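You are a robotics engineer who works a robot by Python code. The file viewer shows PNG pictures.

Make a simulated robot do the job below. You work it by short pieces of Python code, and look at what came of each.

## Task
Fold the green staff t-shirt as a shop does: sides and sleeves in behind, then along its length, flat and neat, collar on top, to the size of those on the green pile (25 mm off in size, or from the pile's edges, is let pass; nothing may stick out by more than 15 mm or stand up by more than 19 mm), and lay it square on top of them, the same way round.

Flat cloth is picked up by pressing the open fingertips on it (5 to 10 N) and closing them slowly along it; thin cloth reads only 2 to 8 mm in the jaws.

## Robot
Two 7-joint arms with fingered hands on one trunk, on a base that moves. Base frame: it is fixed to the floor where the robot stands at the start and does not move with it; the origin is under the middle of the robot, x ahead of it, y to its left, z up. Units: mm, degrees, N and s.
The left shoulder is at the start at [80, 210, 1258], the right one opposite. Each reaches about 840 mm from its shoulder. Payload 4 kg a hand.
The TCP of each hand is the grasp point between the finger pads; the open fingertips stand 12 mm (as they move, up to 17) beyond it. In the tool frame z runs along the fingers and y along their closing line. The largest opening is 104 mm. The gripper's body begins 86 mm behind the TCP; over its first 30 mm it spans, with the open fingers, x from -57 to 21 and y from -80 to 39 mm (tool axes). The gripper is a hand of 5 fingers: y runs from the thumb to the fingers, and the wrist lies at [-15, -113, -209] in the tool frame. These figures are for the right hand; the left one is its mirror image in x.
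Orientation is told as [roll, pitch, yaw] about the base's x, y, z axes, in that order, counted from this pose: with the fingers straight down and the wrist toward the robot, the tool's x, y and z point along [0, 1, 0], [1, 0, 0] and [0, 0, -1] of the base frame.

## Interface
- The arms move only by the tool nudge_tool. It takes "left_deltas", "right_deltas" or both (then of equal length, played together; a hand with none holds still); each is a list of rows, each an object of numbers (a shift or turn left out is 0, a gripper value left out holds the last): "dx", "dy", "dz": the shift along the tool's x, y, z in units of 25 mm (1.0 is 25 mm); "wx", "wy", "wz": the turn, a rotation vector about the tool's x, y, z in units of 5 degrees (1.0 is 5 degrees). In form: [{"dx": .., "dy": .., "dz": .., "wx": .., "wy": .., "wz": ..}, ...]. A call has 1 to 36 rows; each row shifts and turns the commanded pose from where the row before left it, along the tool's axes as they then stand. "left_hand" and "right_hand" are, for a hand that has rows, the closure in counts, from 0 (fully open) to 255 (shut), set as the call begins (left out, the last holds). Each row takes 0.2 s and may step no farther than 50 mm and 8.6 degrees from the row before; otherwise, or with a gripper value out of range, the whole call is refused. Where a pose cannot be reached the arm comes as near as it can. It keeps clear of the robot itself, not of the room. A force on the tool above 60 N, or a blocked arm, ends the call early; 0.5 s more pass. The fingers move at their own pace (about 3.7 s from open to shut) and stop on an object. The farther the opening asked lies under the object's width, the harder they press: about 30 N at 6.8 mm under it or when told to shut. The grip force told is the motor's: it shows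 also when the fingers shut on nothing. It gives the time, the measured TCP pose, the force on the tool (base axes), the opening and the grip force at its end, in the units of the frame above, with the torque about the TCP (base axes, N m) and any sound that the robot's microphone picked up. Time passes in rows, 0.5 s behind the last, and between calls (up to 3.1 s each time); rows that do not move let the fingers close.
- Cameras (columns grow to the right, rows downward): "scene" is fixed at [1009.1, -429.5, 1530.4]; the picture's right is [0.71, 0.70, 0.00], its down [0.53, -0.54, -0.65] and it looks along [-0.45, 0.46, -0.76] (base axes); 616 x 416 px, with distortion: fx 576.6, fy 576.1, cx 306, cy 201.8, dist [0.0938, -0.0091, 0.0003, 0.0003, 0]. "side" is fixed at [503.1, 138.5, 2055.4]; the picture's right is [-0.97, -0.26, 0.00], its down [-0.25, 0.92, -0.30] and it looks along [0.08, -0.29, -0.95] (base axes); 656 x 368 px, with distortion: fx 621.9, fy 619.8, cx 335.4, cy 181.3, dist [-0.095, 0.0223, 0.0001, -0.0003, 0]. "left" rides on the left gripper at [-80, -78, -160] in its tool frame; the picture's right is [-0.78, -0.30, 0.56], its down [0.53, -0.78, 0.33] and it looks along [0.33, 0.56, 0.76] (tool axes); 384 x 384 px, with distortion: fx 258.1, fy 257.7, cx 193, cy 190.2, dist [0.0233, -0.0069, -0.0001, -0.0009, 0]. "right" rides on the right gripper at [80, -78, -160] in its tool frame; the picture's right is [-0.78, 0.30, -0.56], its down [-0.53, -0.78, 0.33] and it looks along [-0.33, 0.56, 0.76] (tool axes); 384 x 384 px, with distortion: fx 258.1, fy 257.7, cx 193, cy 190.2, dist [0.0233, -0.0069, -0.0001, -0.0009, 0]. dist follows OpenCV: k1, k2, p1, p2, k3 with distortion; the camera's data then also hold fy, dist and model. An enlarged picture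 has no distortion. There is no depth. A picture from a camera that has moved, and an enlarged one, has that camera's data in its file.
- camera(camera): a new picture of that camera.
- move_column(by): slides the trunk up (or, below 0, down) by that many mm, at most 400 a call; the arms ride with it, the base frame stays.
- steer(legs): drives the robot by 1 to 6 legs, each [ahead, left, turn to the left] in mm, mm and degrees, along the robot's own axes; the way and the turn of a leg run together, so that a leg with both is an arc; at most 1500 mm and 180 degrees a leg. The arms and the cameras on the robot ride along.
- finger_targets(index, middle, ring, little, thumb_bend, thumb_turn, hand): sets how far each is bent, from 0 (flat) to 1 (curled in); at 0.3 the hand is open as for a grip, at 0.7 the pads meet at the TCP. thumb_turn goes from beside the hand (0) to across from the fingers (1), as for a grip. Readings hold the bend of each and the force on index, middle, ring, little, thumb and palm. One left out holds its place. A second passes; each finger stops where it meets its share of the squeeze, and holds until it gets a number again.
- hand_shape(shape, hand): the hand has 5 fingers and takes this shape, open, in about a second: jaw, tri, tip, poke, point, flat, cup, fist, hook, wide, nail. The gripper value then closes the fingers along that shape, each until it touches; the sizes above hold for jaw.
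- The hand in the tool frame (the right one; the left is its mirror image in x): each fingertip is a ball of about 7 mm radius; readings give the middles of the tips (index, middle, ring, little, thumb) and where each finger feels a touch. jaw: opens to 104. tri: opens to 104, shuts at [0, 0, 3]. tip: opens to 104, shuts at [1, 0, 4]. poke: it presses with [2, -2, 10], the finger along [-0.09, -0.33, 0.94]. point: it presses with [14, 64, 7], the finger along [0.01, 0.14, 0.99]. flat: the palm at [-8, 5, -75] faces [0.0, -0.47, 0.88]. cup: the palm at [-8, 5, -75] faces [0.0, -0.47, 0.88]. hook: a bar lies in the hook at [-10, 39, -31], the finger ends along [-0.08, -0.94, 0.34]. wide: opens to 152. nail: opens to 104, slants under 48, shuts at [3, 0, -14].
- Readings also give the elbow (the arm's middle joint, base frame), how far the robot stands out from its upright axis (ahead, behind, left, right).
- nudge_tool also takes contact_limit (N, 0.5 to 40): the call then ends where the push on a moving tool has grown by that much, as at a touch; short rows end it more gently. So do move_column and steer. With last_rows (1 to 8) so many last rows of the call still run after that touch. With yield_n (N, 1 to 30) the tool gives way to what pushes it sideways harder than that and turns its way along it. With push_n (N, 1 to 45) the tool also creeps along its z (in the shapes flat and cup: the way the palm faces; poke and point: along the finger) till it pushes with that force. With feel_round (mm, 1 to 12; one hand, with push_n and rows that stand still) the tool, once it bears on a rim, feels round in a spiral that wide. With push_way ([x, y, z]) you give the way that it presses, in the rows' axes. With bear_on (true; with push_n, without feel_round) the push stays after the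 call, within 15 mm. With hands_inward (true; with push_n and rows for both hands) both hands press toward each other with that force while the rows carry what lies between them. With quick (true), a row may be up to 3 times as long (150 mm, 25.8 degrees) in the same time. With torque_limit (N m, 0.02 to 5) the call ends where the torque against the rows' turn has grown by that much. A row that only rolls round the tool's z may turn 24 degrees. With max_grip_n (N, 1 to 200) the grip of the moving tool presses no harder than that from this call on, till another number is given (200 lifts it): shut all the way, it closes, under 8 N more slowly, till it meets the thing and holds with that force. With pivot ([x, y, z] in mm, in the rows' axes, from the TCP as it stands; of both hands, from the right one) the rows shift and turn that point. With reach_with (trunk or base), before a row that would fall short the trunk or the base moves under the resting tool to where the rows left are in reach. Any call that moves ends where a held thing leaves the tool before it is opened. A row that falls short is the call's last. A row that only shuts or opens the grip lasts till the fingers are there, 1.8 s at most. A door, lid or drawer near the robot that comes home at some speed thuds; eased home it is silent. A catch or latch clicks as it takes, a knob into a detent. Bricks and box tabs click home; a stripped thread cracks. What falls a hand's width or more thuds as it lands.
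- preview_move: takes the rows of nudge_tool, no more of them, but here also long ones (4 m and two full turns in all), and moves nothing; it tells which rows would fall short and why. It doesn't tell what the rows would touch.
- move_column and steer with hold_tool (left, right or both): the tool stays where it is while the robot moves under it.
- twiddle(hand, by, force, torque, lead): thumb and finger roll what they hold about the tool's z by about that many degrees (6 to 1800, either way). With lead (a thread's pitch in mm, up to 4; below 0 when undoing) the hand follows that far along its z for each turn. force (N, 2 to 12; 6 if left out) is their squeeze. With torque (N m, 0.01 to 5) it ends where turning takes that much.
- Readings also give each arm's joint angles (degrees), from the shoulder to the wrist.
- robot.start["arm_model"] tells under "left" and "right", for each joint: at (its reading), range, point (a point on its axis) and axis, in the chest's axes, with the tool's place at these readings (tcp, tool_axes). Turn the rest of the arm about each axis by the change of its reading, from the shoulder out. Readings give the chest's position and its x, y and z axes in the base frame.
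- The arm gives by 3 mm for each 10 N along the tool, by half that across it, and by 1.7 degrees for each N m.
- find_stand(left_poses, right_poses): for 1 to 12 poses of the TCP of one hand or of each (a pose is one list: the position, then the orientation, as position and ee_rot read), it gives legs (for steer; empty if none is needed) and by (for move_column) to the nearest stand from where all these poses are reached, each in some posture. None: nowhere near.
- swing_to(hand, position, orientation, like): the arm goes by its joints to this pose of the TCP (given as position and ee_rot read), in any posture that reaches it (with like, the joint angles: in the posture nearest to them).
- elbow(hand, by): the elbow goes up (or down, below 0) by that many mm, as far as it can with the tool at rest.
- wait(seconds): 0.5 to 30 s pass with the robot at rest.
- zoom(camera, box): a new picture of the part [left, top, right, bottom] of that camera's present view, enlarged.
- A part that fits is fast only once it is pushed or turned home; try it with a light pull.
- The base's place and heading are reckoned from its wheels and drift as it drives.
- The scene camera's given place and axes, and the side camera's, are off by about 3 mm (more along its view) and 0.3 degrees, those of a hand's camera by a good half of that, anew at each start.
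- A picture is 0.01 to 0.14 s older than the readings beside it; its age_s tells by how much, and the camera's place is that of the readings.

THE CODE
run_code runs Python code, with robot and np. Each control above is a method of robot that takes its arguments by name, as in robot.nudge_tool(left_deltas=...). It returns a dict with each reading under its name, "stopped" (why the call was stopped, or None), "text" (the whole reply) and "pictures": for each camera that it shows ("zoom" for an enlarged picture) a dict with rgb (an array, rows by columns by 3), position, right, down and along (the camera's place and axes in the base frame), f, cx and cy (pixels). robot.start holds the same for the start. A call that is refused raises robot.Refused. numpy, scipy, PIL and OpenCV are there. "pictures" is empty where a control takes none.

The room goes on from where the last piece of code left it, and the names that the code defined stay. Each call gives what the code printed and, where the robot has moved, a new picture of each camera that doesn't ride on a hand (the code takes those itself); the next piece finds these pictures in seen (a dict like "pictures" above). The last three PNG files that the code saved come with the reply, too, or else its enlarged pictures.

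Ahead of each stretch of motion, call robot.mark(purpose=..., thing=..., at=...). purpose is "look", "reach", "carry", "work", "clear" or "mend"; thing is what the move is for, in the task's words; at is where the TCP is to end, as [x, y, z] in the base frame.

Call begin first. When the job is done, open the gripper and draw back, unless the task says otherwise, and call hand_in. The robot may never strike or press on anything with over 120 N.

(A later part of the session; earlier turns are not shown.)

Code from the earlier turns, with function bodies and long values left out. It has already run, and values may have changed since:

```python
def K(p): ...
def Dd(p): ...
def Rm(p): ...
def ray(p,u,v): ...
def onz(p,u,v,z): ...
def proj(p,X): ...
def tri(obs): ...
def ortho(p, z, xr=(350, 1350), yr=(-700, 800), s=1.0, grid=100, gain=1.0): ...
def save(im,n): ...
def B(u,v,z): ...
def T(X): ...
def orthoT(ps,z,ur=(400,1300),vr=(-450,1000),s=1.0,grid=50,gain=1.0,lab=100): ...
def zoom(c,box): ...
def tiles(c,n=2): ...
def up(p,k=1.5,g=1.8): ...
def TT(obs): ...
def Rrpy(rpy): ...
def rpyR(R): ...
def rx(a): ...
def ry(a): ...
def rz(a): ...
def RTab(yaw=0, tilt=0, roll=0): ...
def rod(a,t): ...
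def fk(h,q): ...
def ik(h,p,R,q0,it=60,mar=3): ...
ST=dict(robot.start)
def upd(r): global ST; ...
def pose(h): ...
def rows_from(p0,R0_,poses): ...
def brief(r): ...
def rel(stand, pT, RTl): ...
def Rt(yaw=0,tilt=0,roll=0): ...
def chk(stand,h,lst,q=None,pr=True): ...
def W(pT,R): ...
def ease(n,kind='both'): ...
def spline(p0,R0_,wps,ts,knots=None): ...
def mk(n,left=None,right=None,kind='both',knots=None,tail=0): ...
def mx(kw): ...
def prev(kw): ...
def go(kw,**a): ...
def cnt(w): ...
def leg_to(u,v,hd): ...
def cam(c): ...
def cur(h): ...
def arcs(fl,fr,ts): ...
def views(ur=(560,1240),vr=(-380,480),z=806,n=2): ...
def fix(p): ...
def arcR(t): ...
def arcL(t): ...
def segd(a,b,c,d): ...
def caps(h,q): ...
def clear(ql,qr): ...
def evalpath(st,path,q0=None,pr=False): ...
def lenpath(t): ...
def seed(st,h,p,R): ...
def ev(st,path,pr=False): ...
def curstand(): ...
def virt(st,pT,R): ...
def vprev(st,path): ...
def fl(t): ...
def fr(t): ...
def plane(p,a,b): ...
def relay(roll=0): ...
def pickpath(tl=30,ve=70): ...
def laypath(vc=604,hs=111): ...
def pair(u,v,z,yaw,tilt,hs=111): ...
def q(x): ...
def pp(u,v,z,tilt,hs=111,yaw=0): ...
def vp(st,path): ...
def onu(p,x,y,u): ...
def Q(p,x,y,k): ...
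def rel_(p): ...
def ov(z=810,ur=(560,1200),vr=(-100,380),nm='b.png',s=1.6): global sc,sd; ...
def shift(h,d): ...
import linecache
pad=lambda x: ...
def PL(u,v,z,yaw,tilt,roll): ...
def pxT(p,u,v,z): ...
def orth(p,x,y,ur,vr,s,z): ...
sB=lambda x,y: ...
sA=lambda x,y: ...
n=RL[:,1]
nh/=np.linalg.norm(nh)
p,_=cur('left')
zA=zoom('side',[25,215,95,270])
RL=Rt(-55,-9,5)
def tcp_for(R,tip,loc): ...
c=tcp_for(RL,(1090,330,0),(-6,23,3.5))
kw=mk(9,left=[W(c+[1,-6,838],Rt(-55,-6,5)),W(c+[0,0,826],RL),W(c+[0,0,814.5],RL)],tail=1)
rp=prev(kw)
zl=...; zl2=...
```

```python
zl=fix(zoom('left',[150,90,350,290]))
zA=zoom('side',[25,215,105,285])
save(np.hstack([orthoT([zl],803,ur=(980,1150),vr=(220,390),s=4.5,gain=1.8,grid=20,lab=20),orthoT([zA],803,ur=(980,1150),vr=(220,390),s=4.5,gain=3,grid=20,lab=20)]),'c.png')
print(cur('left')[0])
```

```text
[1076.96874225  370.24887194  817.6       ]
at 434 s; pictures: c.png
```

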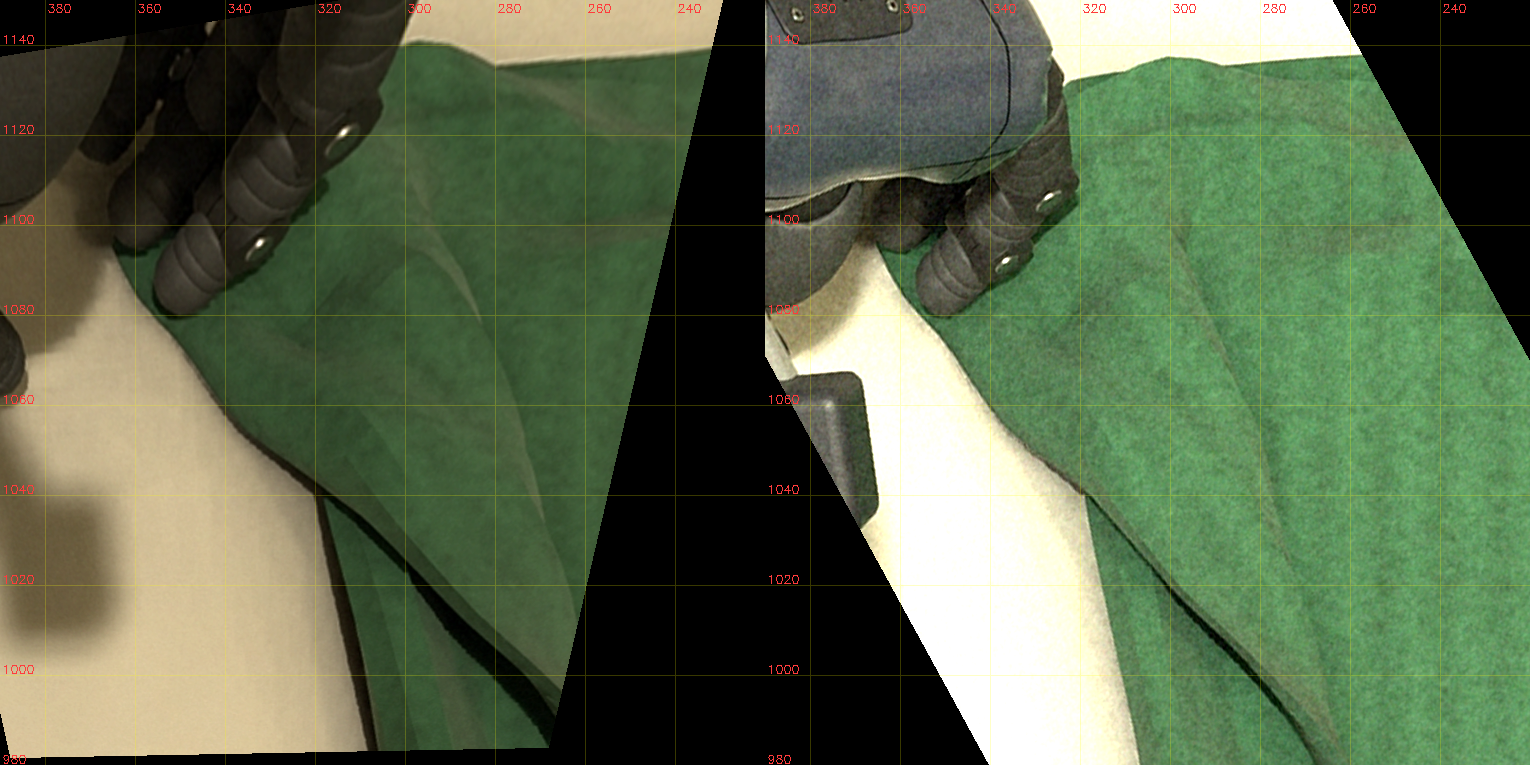

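```python
RL=Rt(-59,1.5,3)
c=tcp_for(RL,(1099,318.5,0),(-6,27,3.5)); c[2]=0; print(c)
p,_=cur('left')
kw=mk(10,left=[W(p+[1,-2,16],Rt(-56,-6,5)),W(c+[0,1,836],Rt(-58,0,4)),W(c+[0,0,818],RL)],knots=np.array([0,.25,.65,1]))
rp=prev(kw)
if 'every row is in reach' in rp['text']:
    r=go(kw,left_hand=cnt(40))
    r=go(dict(left_deltas=[{'dz':0.1}]+[{} for _ in range(5)]),push_n=7); print(r.get('left_touch'))
    zl=fix(zoom('left',[150,150,290,290])); save(up(zl,2,2.2),'a.png')
```

```text
[1090.02632401  344.71270863    0.        ]
left_deltas 10 max mm 11.9 max deg 2.2
every row is in reach
left fingertips at the last pose, as now bent (base frame): [[1153.0, 57.0, 814.0], [1170.0, 62.0, 815.0], [1186.0, 66.0, 820.0], [1200.0, 70.0, 833.0], [1145.0, 104.0, 814.0]]
stopped None t 436.8 base [448.3, 36.2, -13.9] chest [458.9, 36.2, 1254.1]
left T [1101.1  349.5  817.6] rpyT [  2.8  -1.1 -59. ] F [1.  0.4 1.9] w 38.2 g 0.1 ff [0.0, 0.1, 0.0, 0.1, 0.1, 0.1] q [21.3, 71.3, -115.4, 21.1, -29.9, 48.2, 95.0] elb [ 775.  472. 1166.]
right T [1110.3   45.5  846. ] rpyT [-14.2  -0.3  64.3] F [-2.2  1.2  2.5] w 0.0 g 29.7 ff [0.0, 0.0, 0.0, 0.0, 0.0, 0.0] q [-14.3, 51.0, 31.8, 40.1, 9.9, -64.2, -83.8] elb [ 725.   -4. 1052.]
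stopped None t 438.3 base [448.3, 36.2, -13.9] chest [458.0, 36.3, 1254.1]
left T [1101.5  349.3  813.8] rpyT [  2.8  -1.4 -58.9] F [0.1 0.8 6.1] w 39.5 g 0.0 ff [0.0, 0.1, 0.0, 0.0, 0.0, 0.1] q [20.6, 70.4, -114.7, 19.2, -29.5, 48.6, 94.0] elb [ 776.  469. 1162.]
right T [1110.1   45.4  846.2] rpyT [-14.2  -0.3  64.3] F [-2.2  1.3  2.5] w 0.0 g 29.8 ff [0.0, 0.0, 0.0, 0.1, 0.0, 0.0] q [-14.2, 51.1, 31.7, 39.9, 9.8, -64.1, -83.9] elb [ 725.   -4. 1053.]
None
at 438 s; pictures: scene, side, a.png
```

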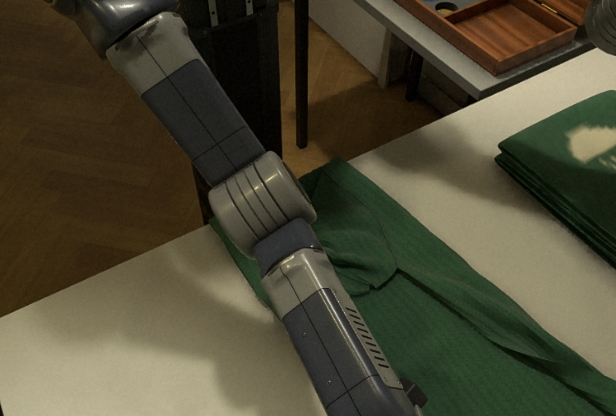

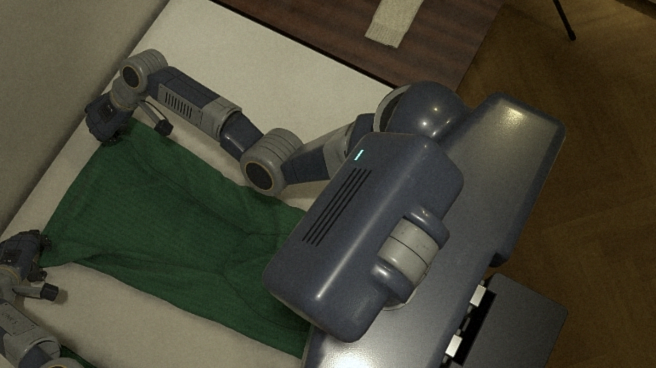

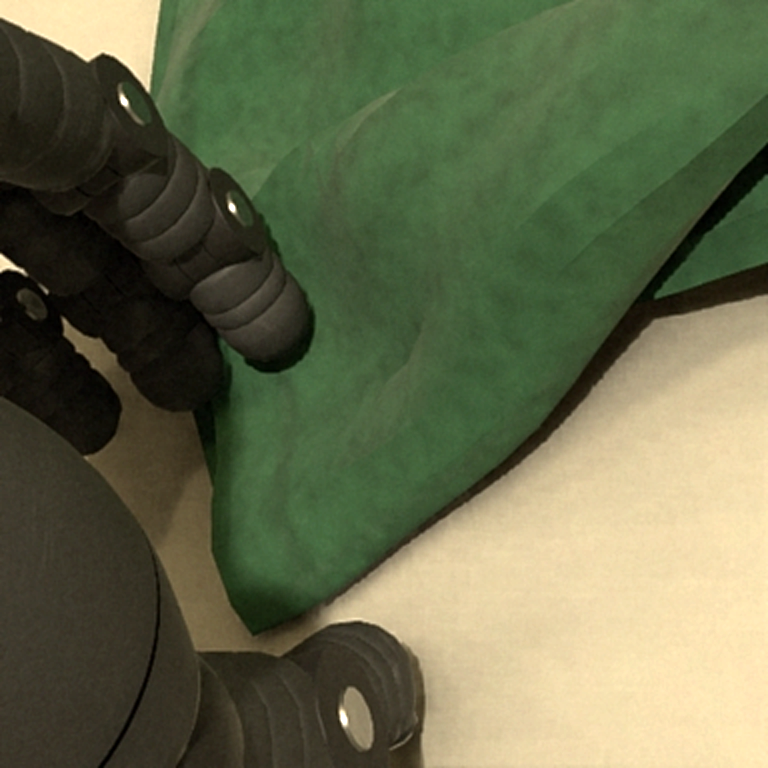

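```python
kw=mk(8,left=[shift('left',(6,-15,0))],kind='lin',tail=4)
rp=prev(kw)
if 'every row is in reach' in rp['text']:
    r=go(kw,left_hand=255,push_n=7)
    zl=fix(zoom('left',[150,150,290,290]))
    p,_=cur('left')
    r=go(mk(5,left=[W(p+[0,-3,32],Rt(-59,2,9))],tail=2))
    zl2=fix(zoom('left',[130,100,384,354]))
    save(np.hstack([up(zl,2,2.2),up(zl2,2,2.0)]),'a.png')
```

```text
left_deltas 12 max mm 2.0 max deg 0.0
every row is in reach
left fingertips at the last pose, as now bent (base frame): [[1157.0, 37.0, 808.0], [1173.0, 42.0, 808.0], [1189.0, 48.0, 813.0], [1204.0, 50.0, 827.0], [1147.0, 92.0, 808.0]]
stopped None t 440.9 base [448.3, 36.2, -13.9] chest [457.5, 36.3, 1254.1]
left T [1108.5  334.3  815.1] rpyT [  2.9  -1.2 -59. ] F [0.2 2.3 7.9] w 0.0 g 30.0 ff [0.1, 0.0, 0.0, 0.0, 0.1, 0.0] q [17.1, 70.1, -114.2, 15.9, -29.3, 49.2, 94.8] elb [ 781.  452. 1160.]
right T [1109.7   45.4  846.6] rpyT [-14.3  -0.4  64.3] F [-1.1  1.1  2.2] w 0.0 g 30.1 ff [0.0, 0.0, 0.0, 0.1, 0.0, 0.0] q [-14.2, 51.1, 31.7, 39.9, 9.8, -64.1, -83.9] elb [ 726.   -3. 1053.]
stopped None t 442.4 base [448.3, 36.2, -13.9] chest [458.8, 36.3, 1254.1]
left T [1106.9  331.5  843.9] rpyT [  9.   -2.2 -59.2] F [1.1 0.8 0.3] w 0.0 g 30.1 ff [0.0, 0.1, 0.1, 0.1, 0.1, 0.1] q [26.1, 76.7, -118.5, 37.3, -33.5, 35.6, 100.4] elb [ 771.  496. 1195.]
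right T [1110.3   45.5  846.1] rpyT [-14.2  -0.3  64.3] F [-1.   0.2  1.8] w 0.0 g 30.0 ff [0.0, 0.0, 0.0, 0.1, 0.1, 0.0] q [-14.3, 51.0, 31.8, 40.1, 9.8, -64.2, -83.8] elb [ 725.   -4. 1052.]
at 442 s; pictures: scene, side, a.png
```

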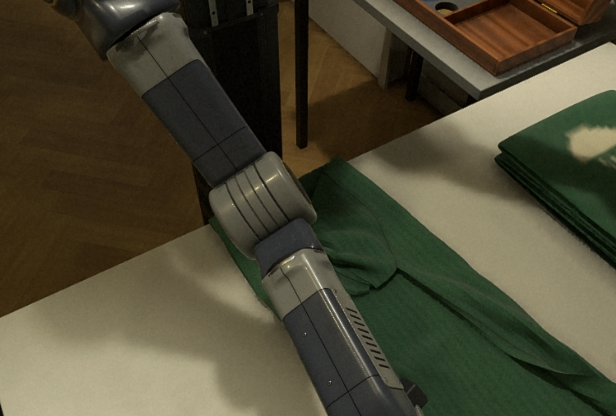

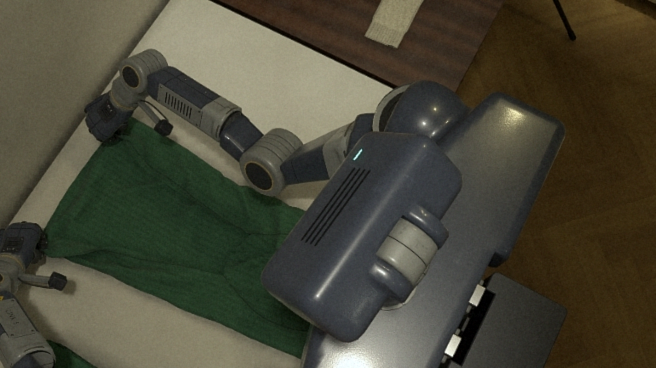

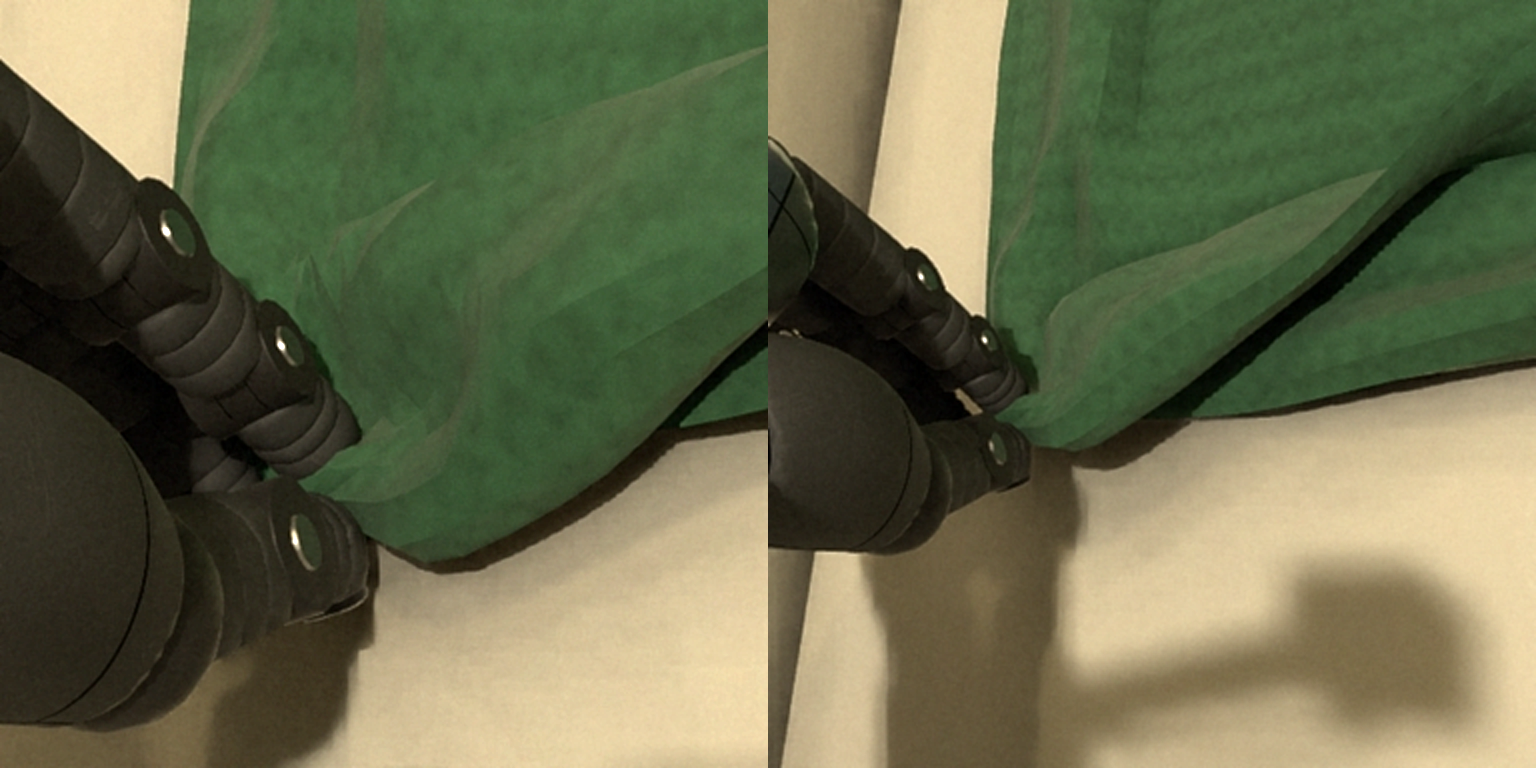

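```python
robot.mark(purpose='work',thing='side flaps of the green t-shirt at the hem',at=W((1124,212,826),Rt(-62,0,20))[0].tolist())
kw=mk(14,left=[W((1108,308,868),Rt(-60,2,14)),W((1118,275,878),Rt(-62,2,18)),W((1122,232,856),Rt(-62,0,20))],
        right=[W((1106,48,858),Rt(62,0,-15)),W((1116,60,858),Rt(60,0,-16)),W((1123,73,848),Rt(58,0,-16))],knots=np.array([0,.3,.62,1]))
rp=prev(kw)
if 'every row is in reach' in rp['text']:
    r=go(kw)
    ov(z=806,ur=(450,1200),vr=(-100,480),s=1.3)
    pr=cam('right'); pl=cam('left')
    save(np.hstack([up(pl,2,1.6),up(pr,2,1.6)]),'c.png')
    save(np.hstack([orthoT([fix(pl)],805,ur=(950,1230),vr=(100,400),s=2.5,gain=1.5,grid=20,lab=40),orthoT([fix(pr)],805,ur=(950,1230),vr=(-80,220),s=2.5,gain=1.5,grid=20,lab=40)]),'a.png')
```

```text
left_deltas 14 max mm 11.4 max deg 1.4
right_deltas 14 max mm 5.1 max deg 0.7
every row is in reach
left fingertips at the last pose, as now bent (base frame): [[1155.0, -43.0, 849.0], [1170.0, -36.0, 854.0], [1182.0, -28.0, 865.0], [1192.0, -28.0, 882.0], [1156.0, -27.0, 852.0]]
right fingertips at the last pose, as now bent (base frame): [[1123.0, -181.0, 840.0], [1128.0, -200.0, 848.0], [1138.0, -209.0, 855.0], [1148.0, -217.0, 871.0], [1119.0, -193.0, 844.0]]
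stopped None t 445.8 base [448.3, 36.2, -13.9] chest [458.9, 36.0, 1254.1]
left T [1133.1  237.1  855.6] rpyT [ 20.    0.2 -61.8] F [1.7 2.  0.1] w 0.0 g 30.4 ff [0.0, 0.0, 0.0, 0.0, 0.1, 0.0] q [12.2, 81.5, -128.9, 40.6, -38.5, 20.1, 114.7] elb [ 803.  429. 1222.]
right T [1134.1   77.7  848.2] rpyT [-15.8   0.2  58. ] F [-1.5 -0.9  1.3] w 0.0 g 30.1 ff [0.0, 0.0, 0.1, 0.0, 0.1, 0.0] q [-16.9, 54.6, 29.7, 33.4, 4.3, -54.6, -73.1] elb [ 734.    9. 1066.]
at 447 s; pictures: scene, side, b.png, c.png, a.png
```

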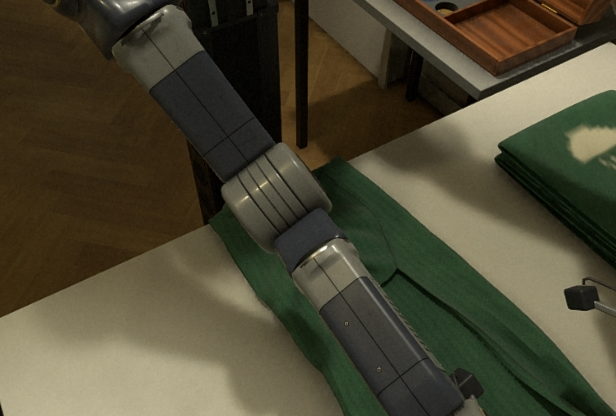

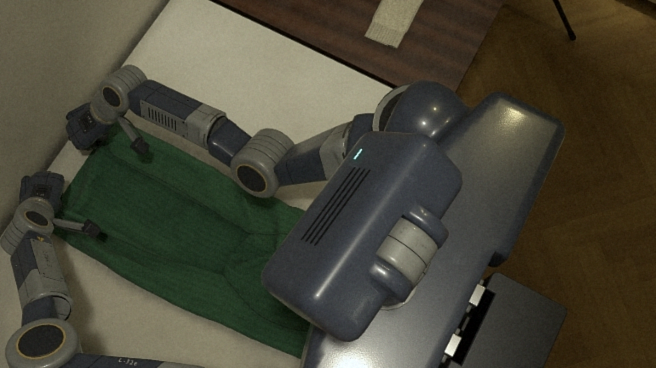

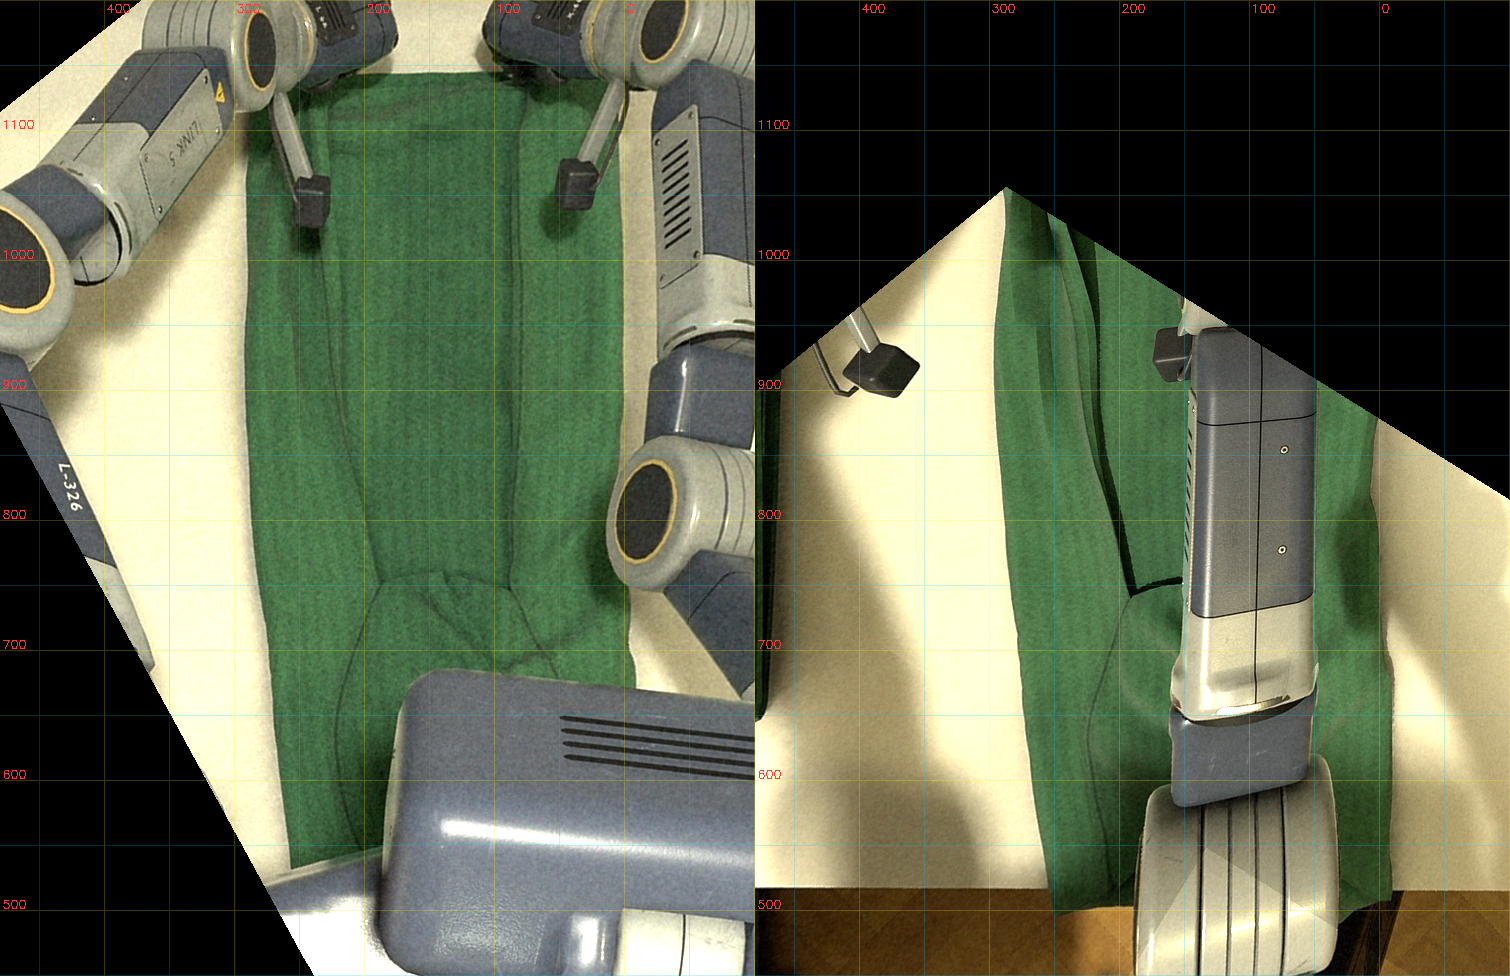

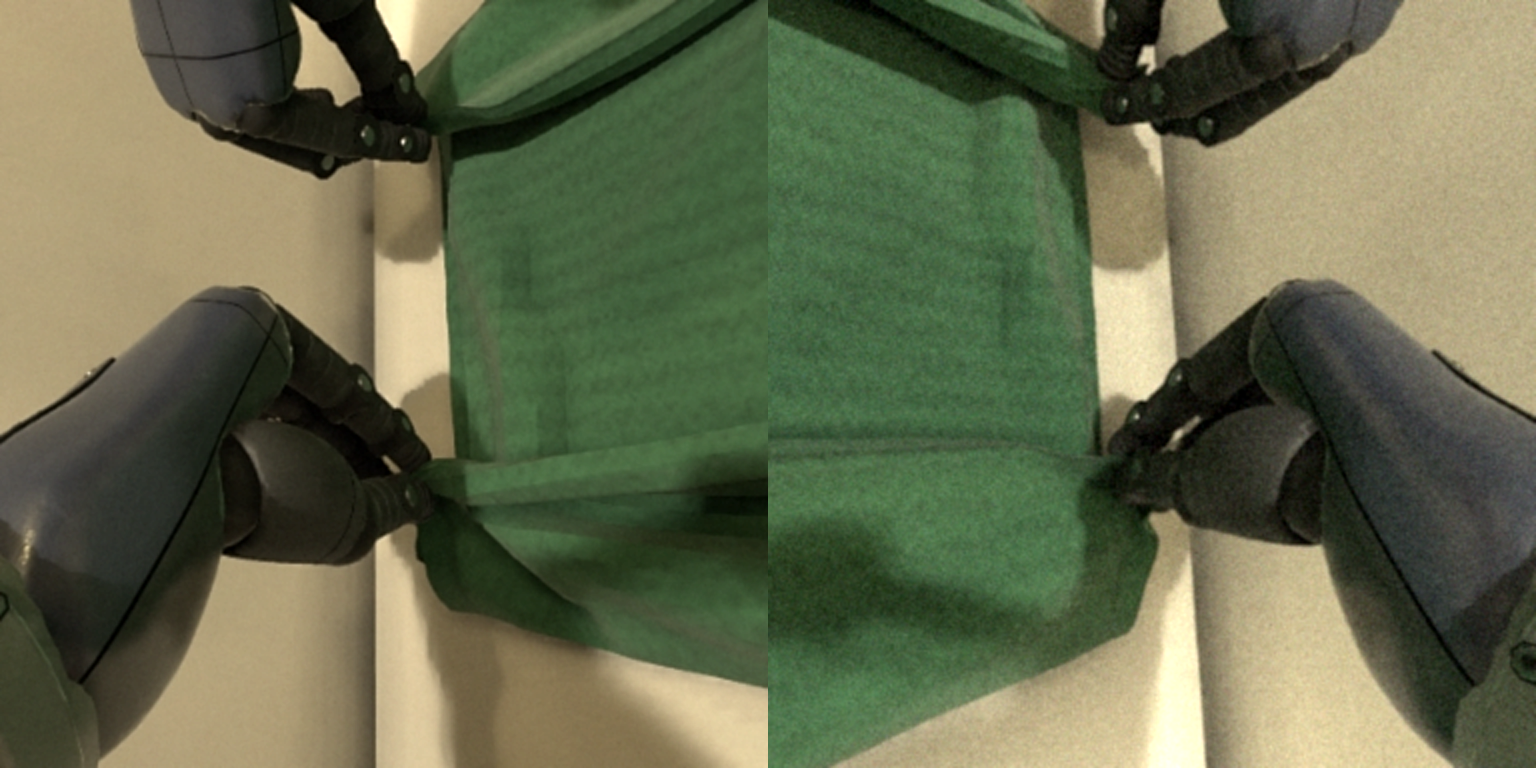

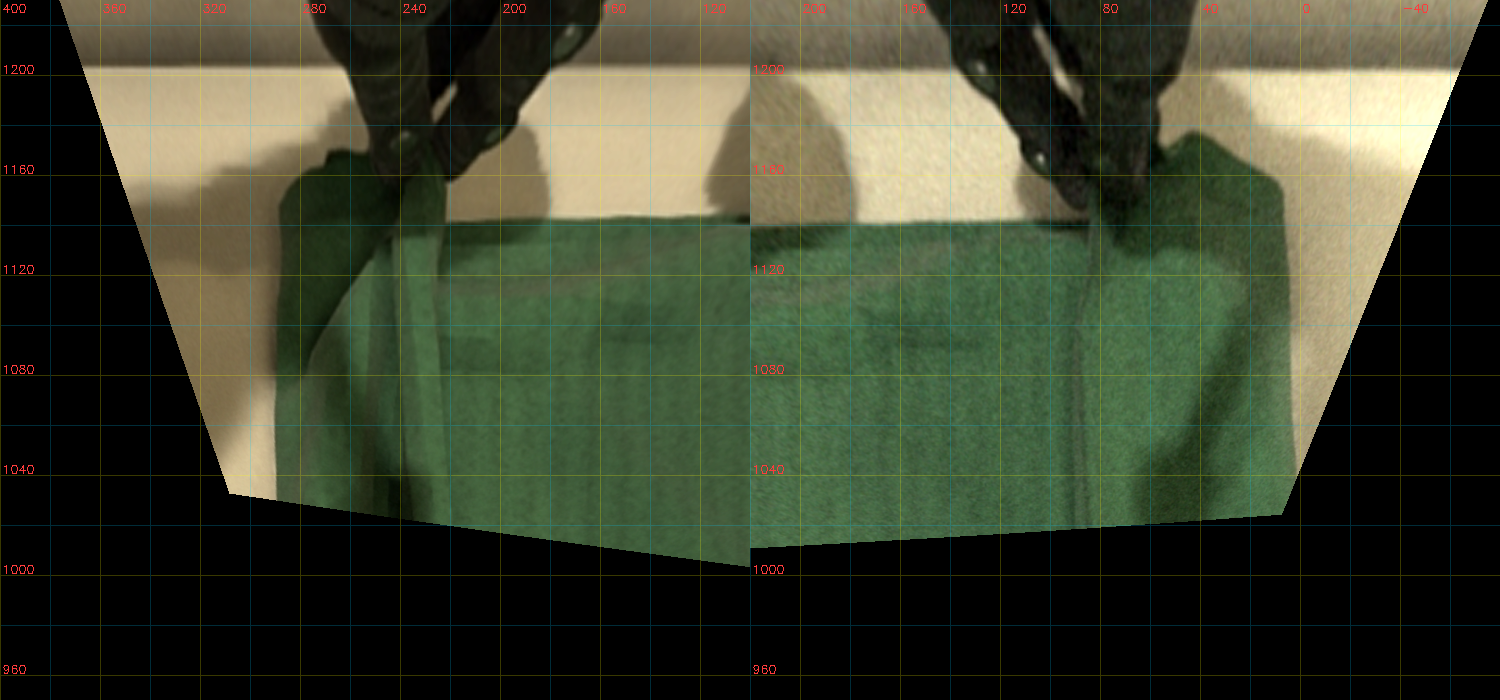

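```python
kw=mk(8,left=[W((1126,203,842),Rt(-64,12,20))],right=[W((1126,90,838),Rt(58,12,-16))])
rp=prev(kw)
if 'every row is in reach' in rp['text']:
    r=go(kw)
    ov(z=806,ur=(700,1200),vr=(-60,380),s=1.7)
    pr=cam('right'); pl=cam('left')
    save(np.hstack([up(pl,2,1.6),up(pr,2,1.6)]),'c.png')
    z1=zoom('scene',[390,240,616,416]); save(up(z1,2,2.6),'a.png')
```

```text
left_deltas 8 max mm 5.4 max deg 2.1
right_deltas 8 max mm 3.4 max deg 2.1
every row is in reach
left fingertips at the last pose, as now bent (base frame): [[1152.0, -73.0, 837.0], [1167.0, -66.0, 841.0], [1179.0, -57.0, 851.0], [1188.0, -53.0, 868.0], [1154.0, -57.0, 837.0]]
right fingertips at the last pose, as now bent (base frame): [[1131.0, -164.0, 832.0], [1135.0, -184.0, 838.0], [1144.0, -194.0, 845.0], [1151.0, -204.0, 861.0], [1127.0, -176.0, 834.0]]
stopped None t 453.1 base [448.3, 36.2, -13.9] chest [458.8, 36.0, 1254.1]
left T [1137.1  208.1  842. ] rpyT [ 20.  -11.9 -64.3] F [-0.7  0.7  1.2] w 0.0 g 30.1 ff [0.0, 0.0, 0.1, 0.0, 0.0, 0.0] q [16.3, 69.5, -108.2, 37.5, -35.7, 19.5, 91.2] elb [ 780.  449. 1155.]
right T [1136.8   95.   838.4] rpyT [-16.  -12.1  57.8] F [-0.4  0.7  2. ] w 0.0 g 30.2 ff [0.0, 0.0, 0.0, 0.1, 0.0, 0.0] q [-17.9, 49.6, 35.5, 36.0, 19.4, -49.0, -85.4] elb [ 716.   10. 1047.]
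at 455 s; pictures: scene, side, b.png, c.png, a.png
```

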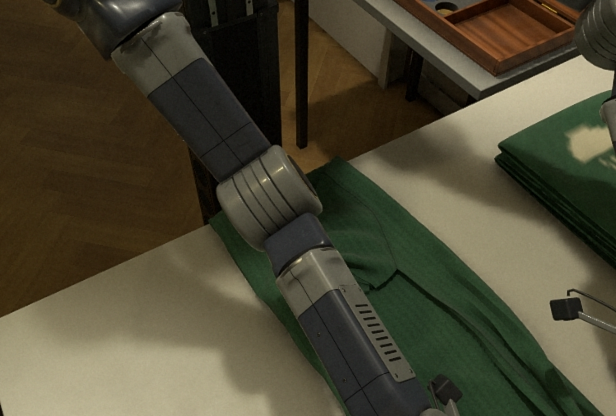

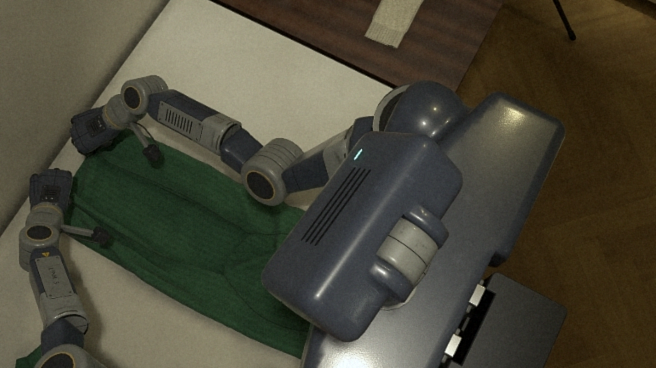

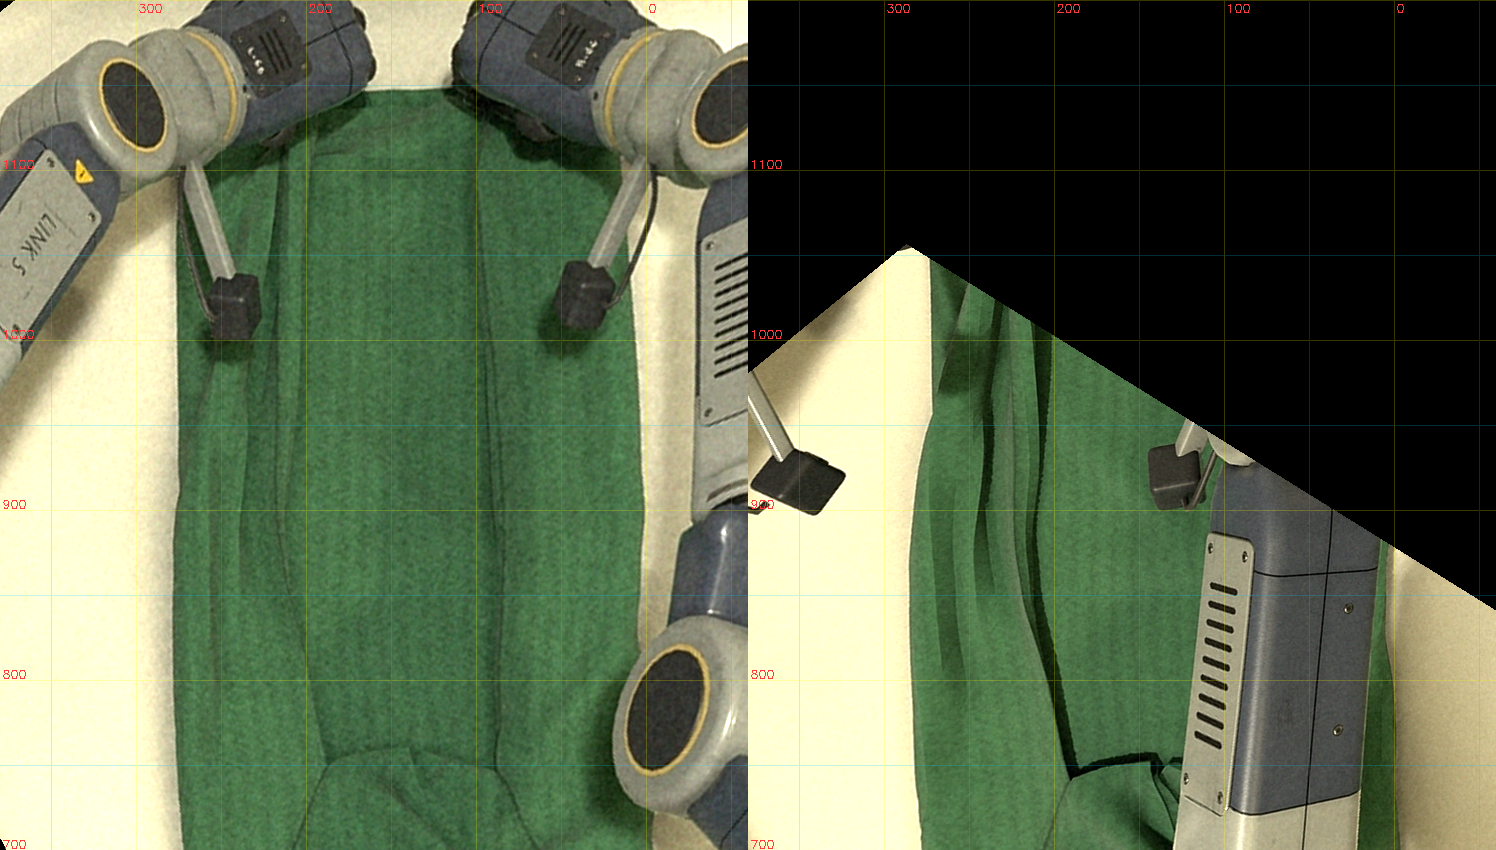

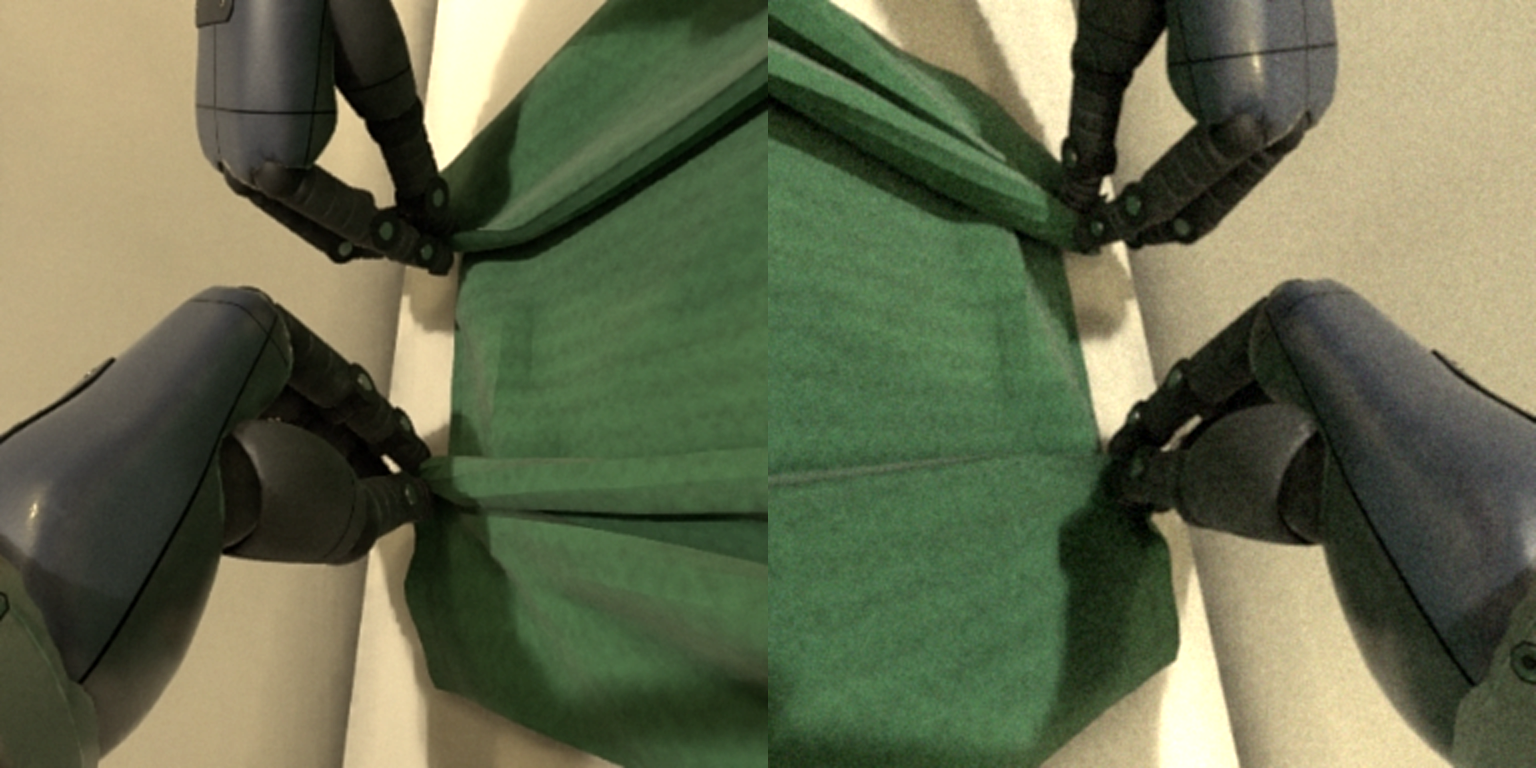

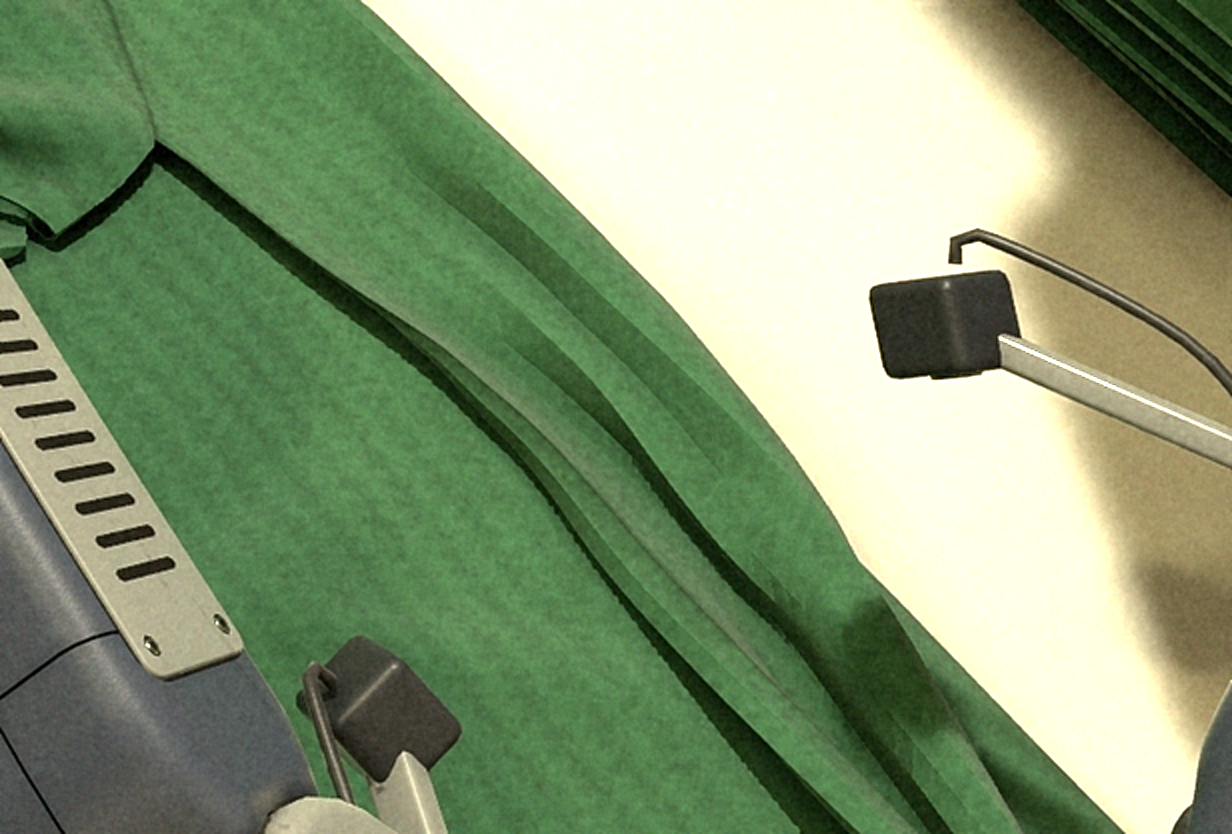

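```python
robot.mark(purpose='clear',thing='side flaps of the green t-shirt at the hem',at=W((1100,20,890),Rt(20,5,-5))[0].tolist())
R_=Rt(58,12,-16)
kw=mk(15,right=[W((1126,90,838),R_),W((1130,98,841),R_),W((1130,97,868),R_),W((1100,20,890),Rt(30,6,-8))],kind='lin',knots=np.array([0,2,6,9,15])/15)
rp=prev(kw)
if 'every row is in reach' in rp['text']:
    r=go(kw,right_hand=cnt(32))
RL=Rt(-68,10,20)
kw=mk(17,left=[W((1123,200,832),RL),W((1122,186,831),RL),W((1122,150,829),RL),W((1118,146,868),RL)],kind='lin',knots=np.array([0,3,7,13,17])/17)
rp=prev(kw)
if 'every row is in reach' in rp['text']:
    r=go(kw,left_hand=cnt(30))
    ov(z=806,ur=(700,1200),vr=(-60,380),s=1.7)
    pr=cam('right'); pl=cam('left')
    save(np.hstack([up(pl,2,1.6),up(pr,2,1.6)]),'c.png')
    z1=zoom('scene',[390,240,616,416]); save(up(z1,2,2.6),'a.png')
```

```text
right_deltas 15 max mm 21.9 max deg 4.7
every row is in reach
right fingertips at the last pose, as now bent (base frame): [[1093.0, -228.0, 884.0], [1088.0, -249.0, 888.0], [1093.0, -262.0, 893.0], [1097.0, -276.0, 907.0], [1084.0, -237.0, 885.0]]
stopped None t 458.7 base [448.3, 36.2, -13.9] chest [458.5, 35.9, 1254.1]
left T [1137.1  207.9  842.1] rpyT [ 20.  -11.9 -64.3] F [-0.7  0.6  1.2] w 0.0 g 29.8 ff [0.0, 0.0, 0.0, 0.0, 0.0, 0.1] q [16.3, 69.5, -108.1, 37.4, -35.7, 19.5, 91.2] elb [ 780.  449. 1155.]
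right T [1110.5   24.9  890.2] rpyT [-8.  -6.  29.9] F [-0.4  0.5  0.9] w 32.5 g 0.1 ff [0.1, 0.0, 0.0, 0.1, 0.0, 0.0] q [-23.9, 45.3, 38.2, 59.7, -3.0, -59.6, -46.2] elb [ 693.   25. 1032.]
left_deltas 17 max mm 13.9 max deg 1.4
every row is in reach
left fingertips at the last pose, as now bent (base frame): [[1130.0, -127.0, 863.0], [1146.0, -120.0, 867.0], [1158.0, -112.0, 878.0], [1168.0, -110.0, 894.0], [1133.0, -111.0, 863.0]]
stopped None t 462.6 base [448.3, 36.2, -13.9] chest [458.6, 35.8, 1254.1]
left T [1129.1  150.5  868.4] rpyT [ 20.2 -10.2 -67.6] F [-0.   0.2 -0.4] w 30.0 g 0.1 ff [0.0, 0.0, 0.1, 0.0, 0.0, 0.1] q [10.0, 75.8, -115.4, 40.5, -36.7, 17.4, 102.4] elb [ 800.  420. 1189.]
right T [1110.7   25.1  890.2] rpyT [-8.1 -6.  30. ] F [-0.7  0.6  1.1] w 32.5 g 0.1 ff [0.1, 0.0, 0.0, 0.0, 0.1, 0.0] q [-23.9, 45.4, 38.2, 59.6, -3.1, -59.6, -46.2] elb [ 693.   25. 1032.]
at 463 s; pictures: scene, side, b.png, c.png, a.png
```

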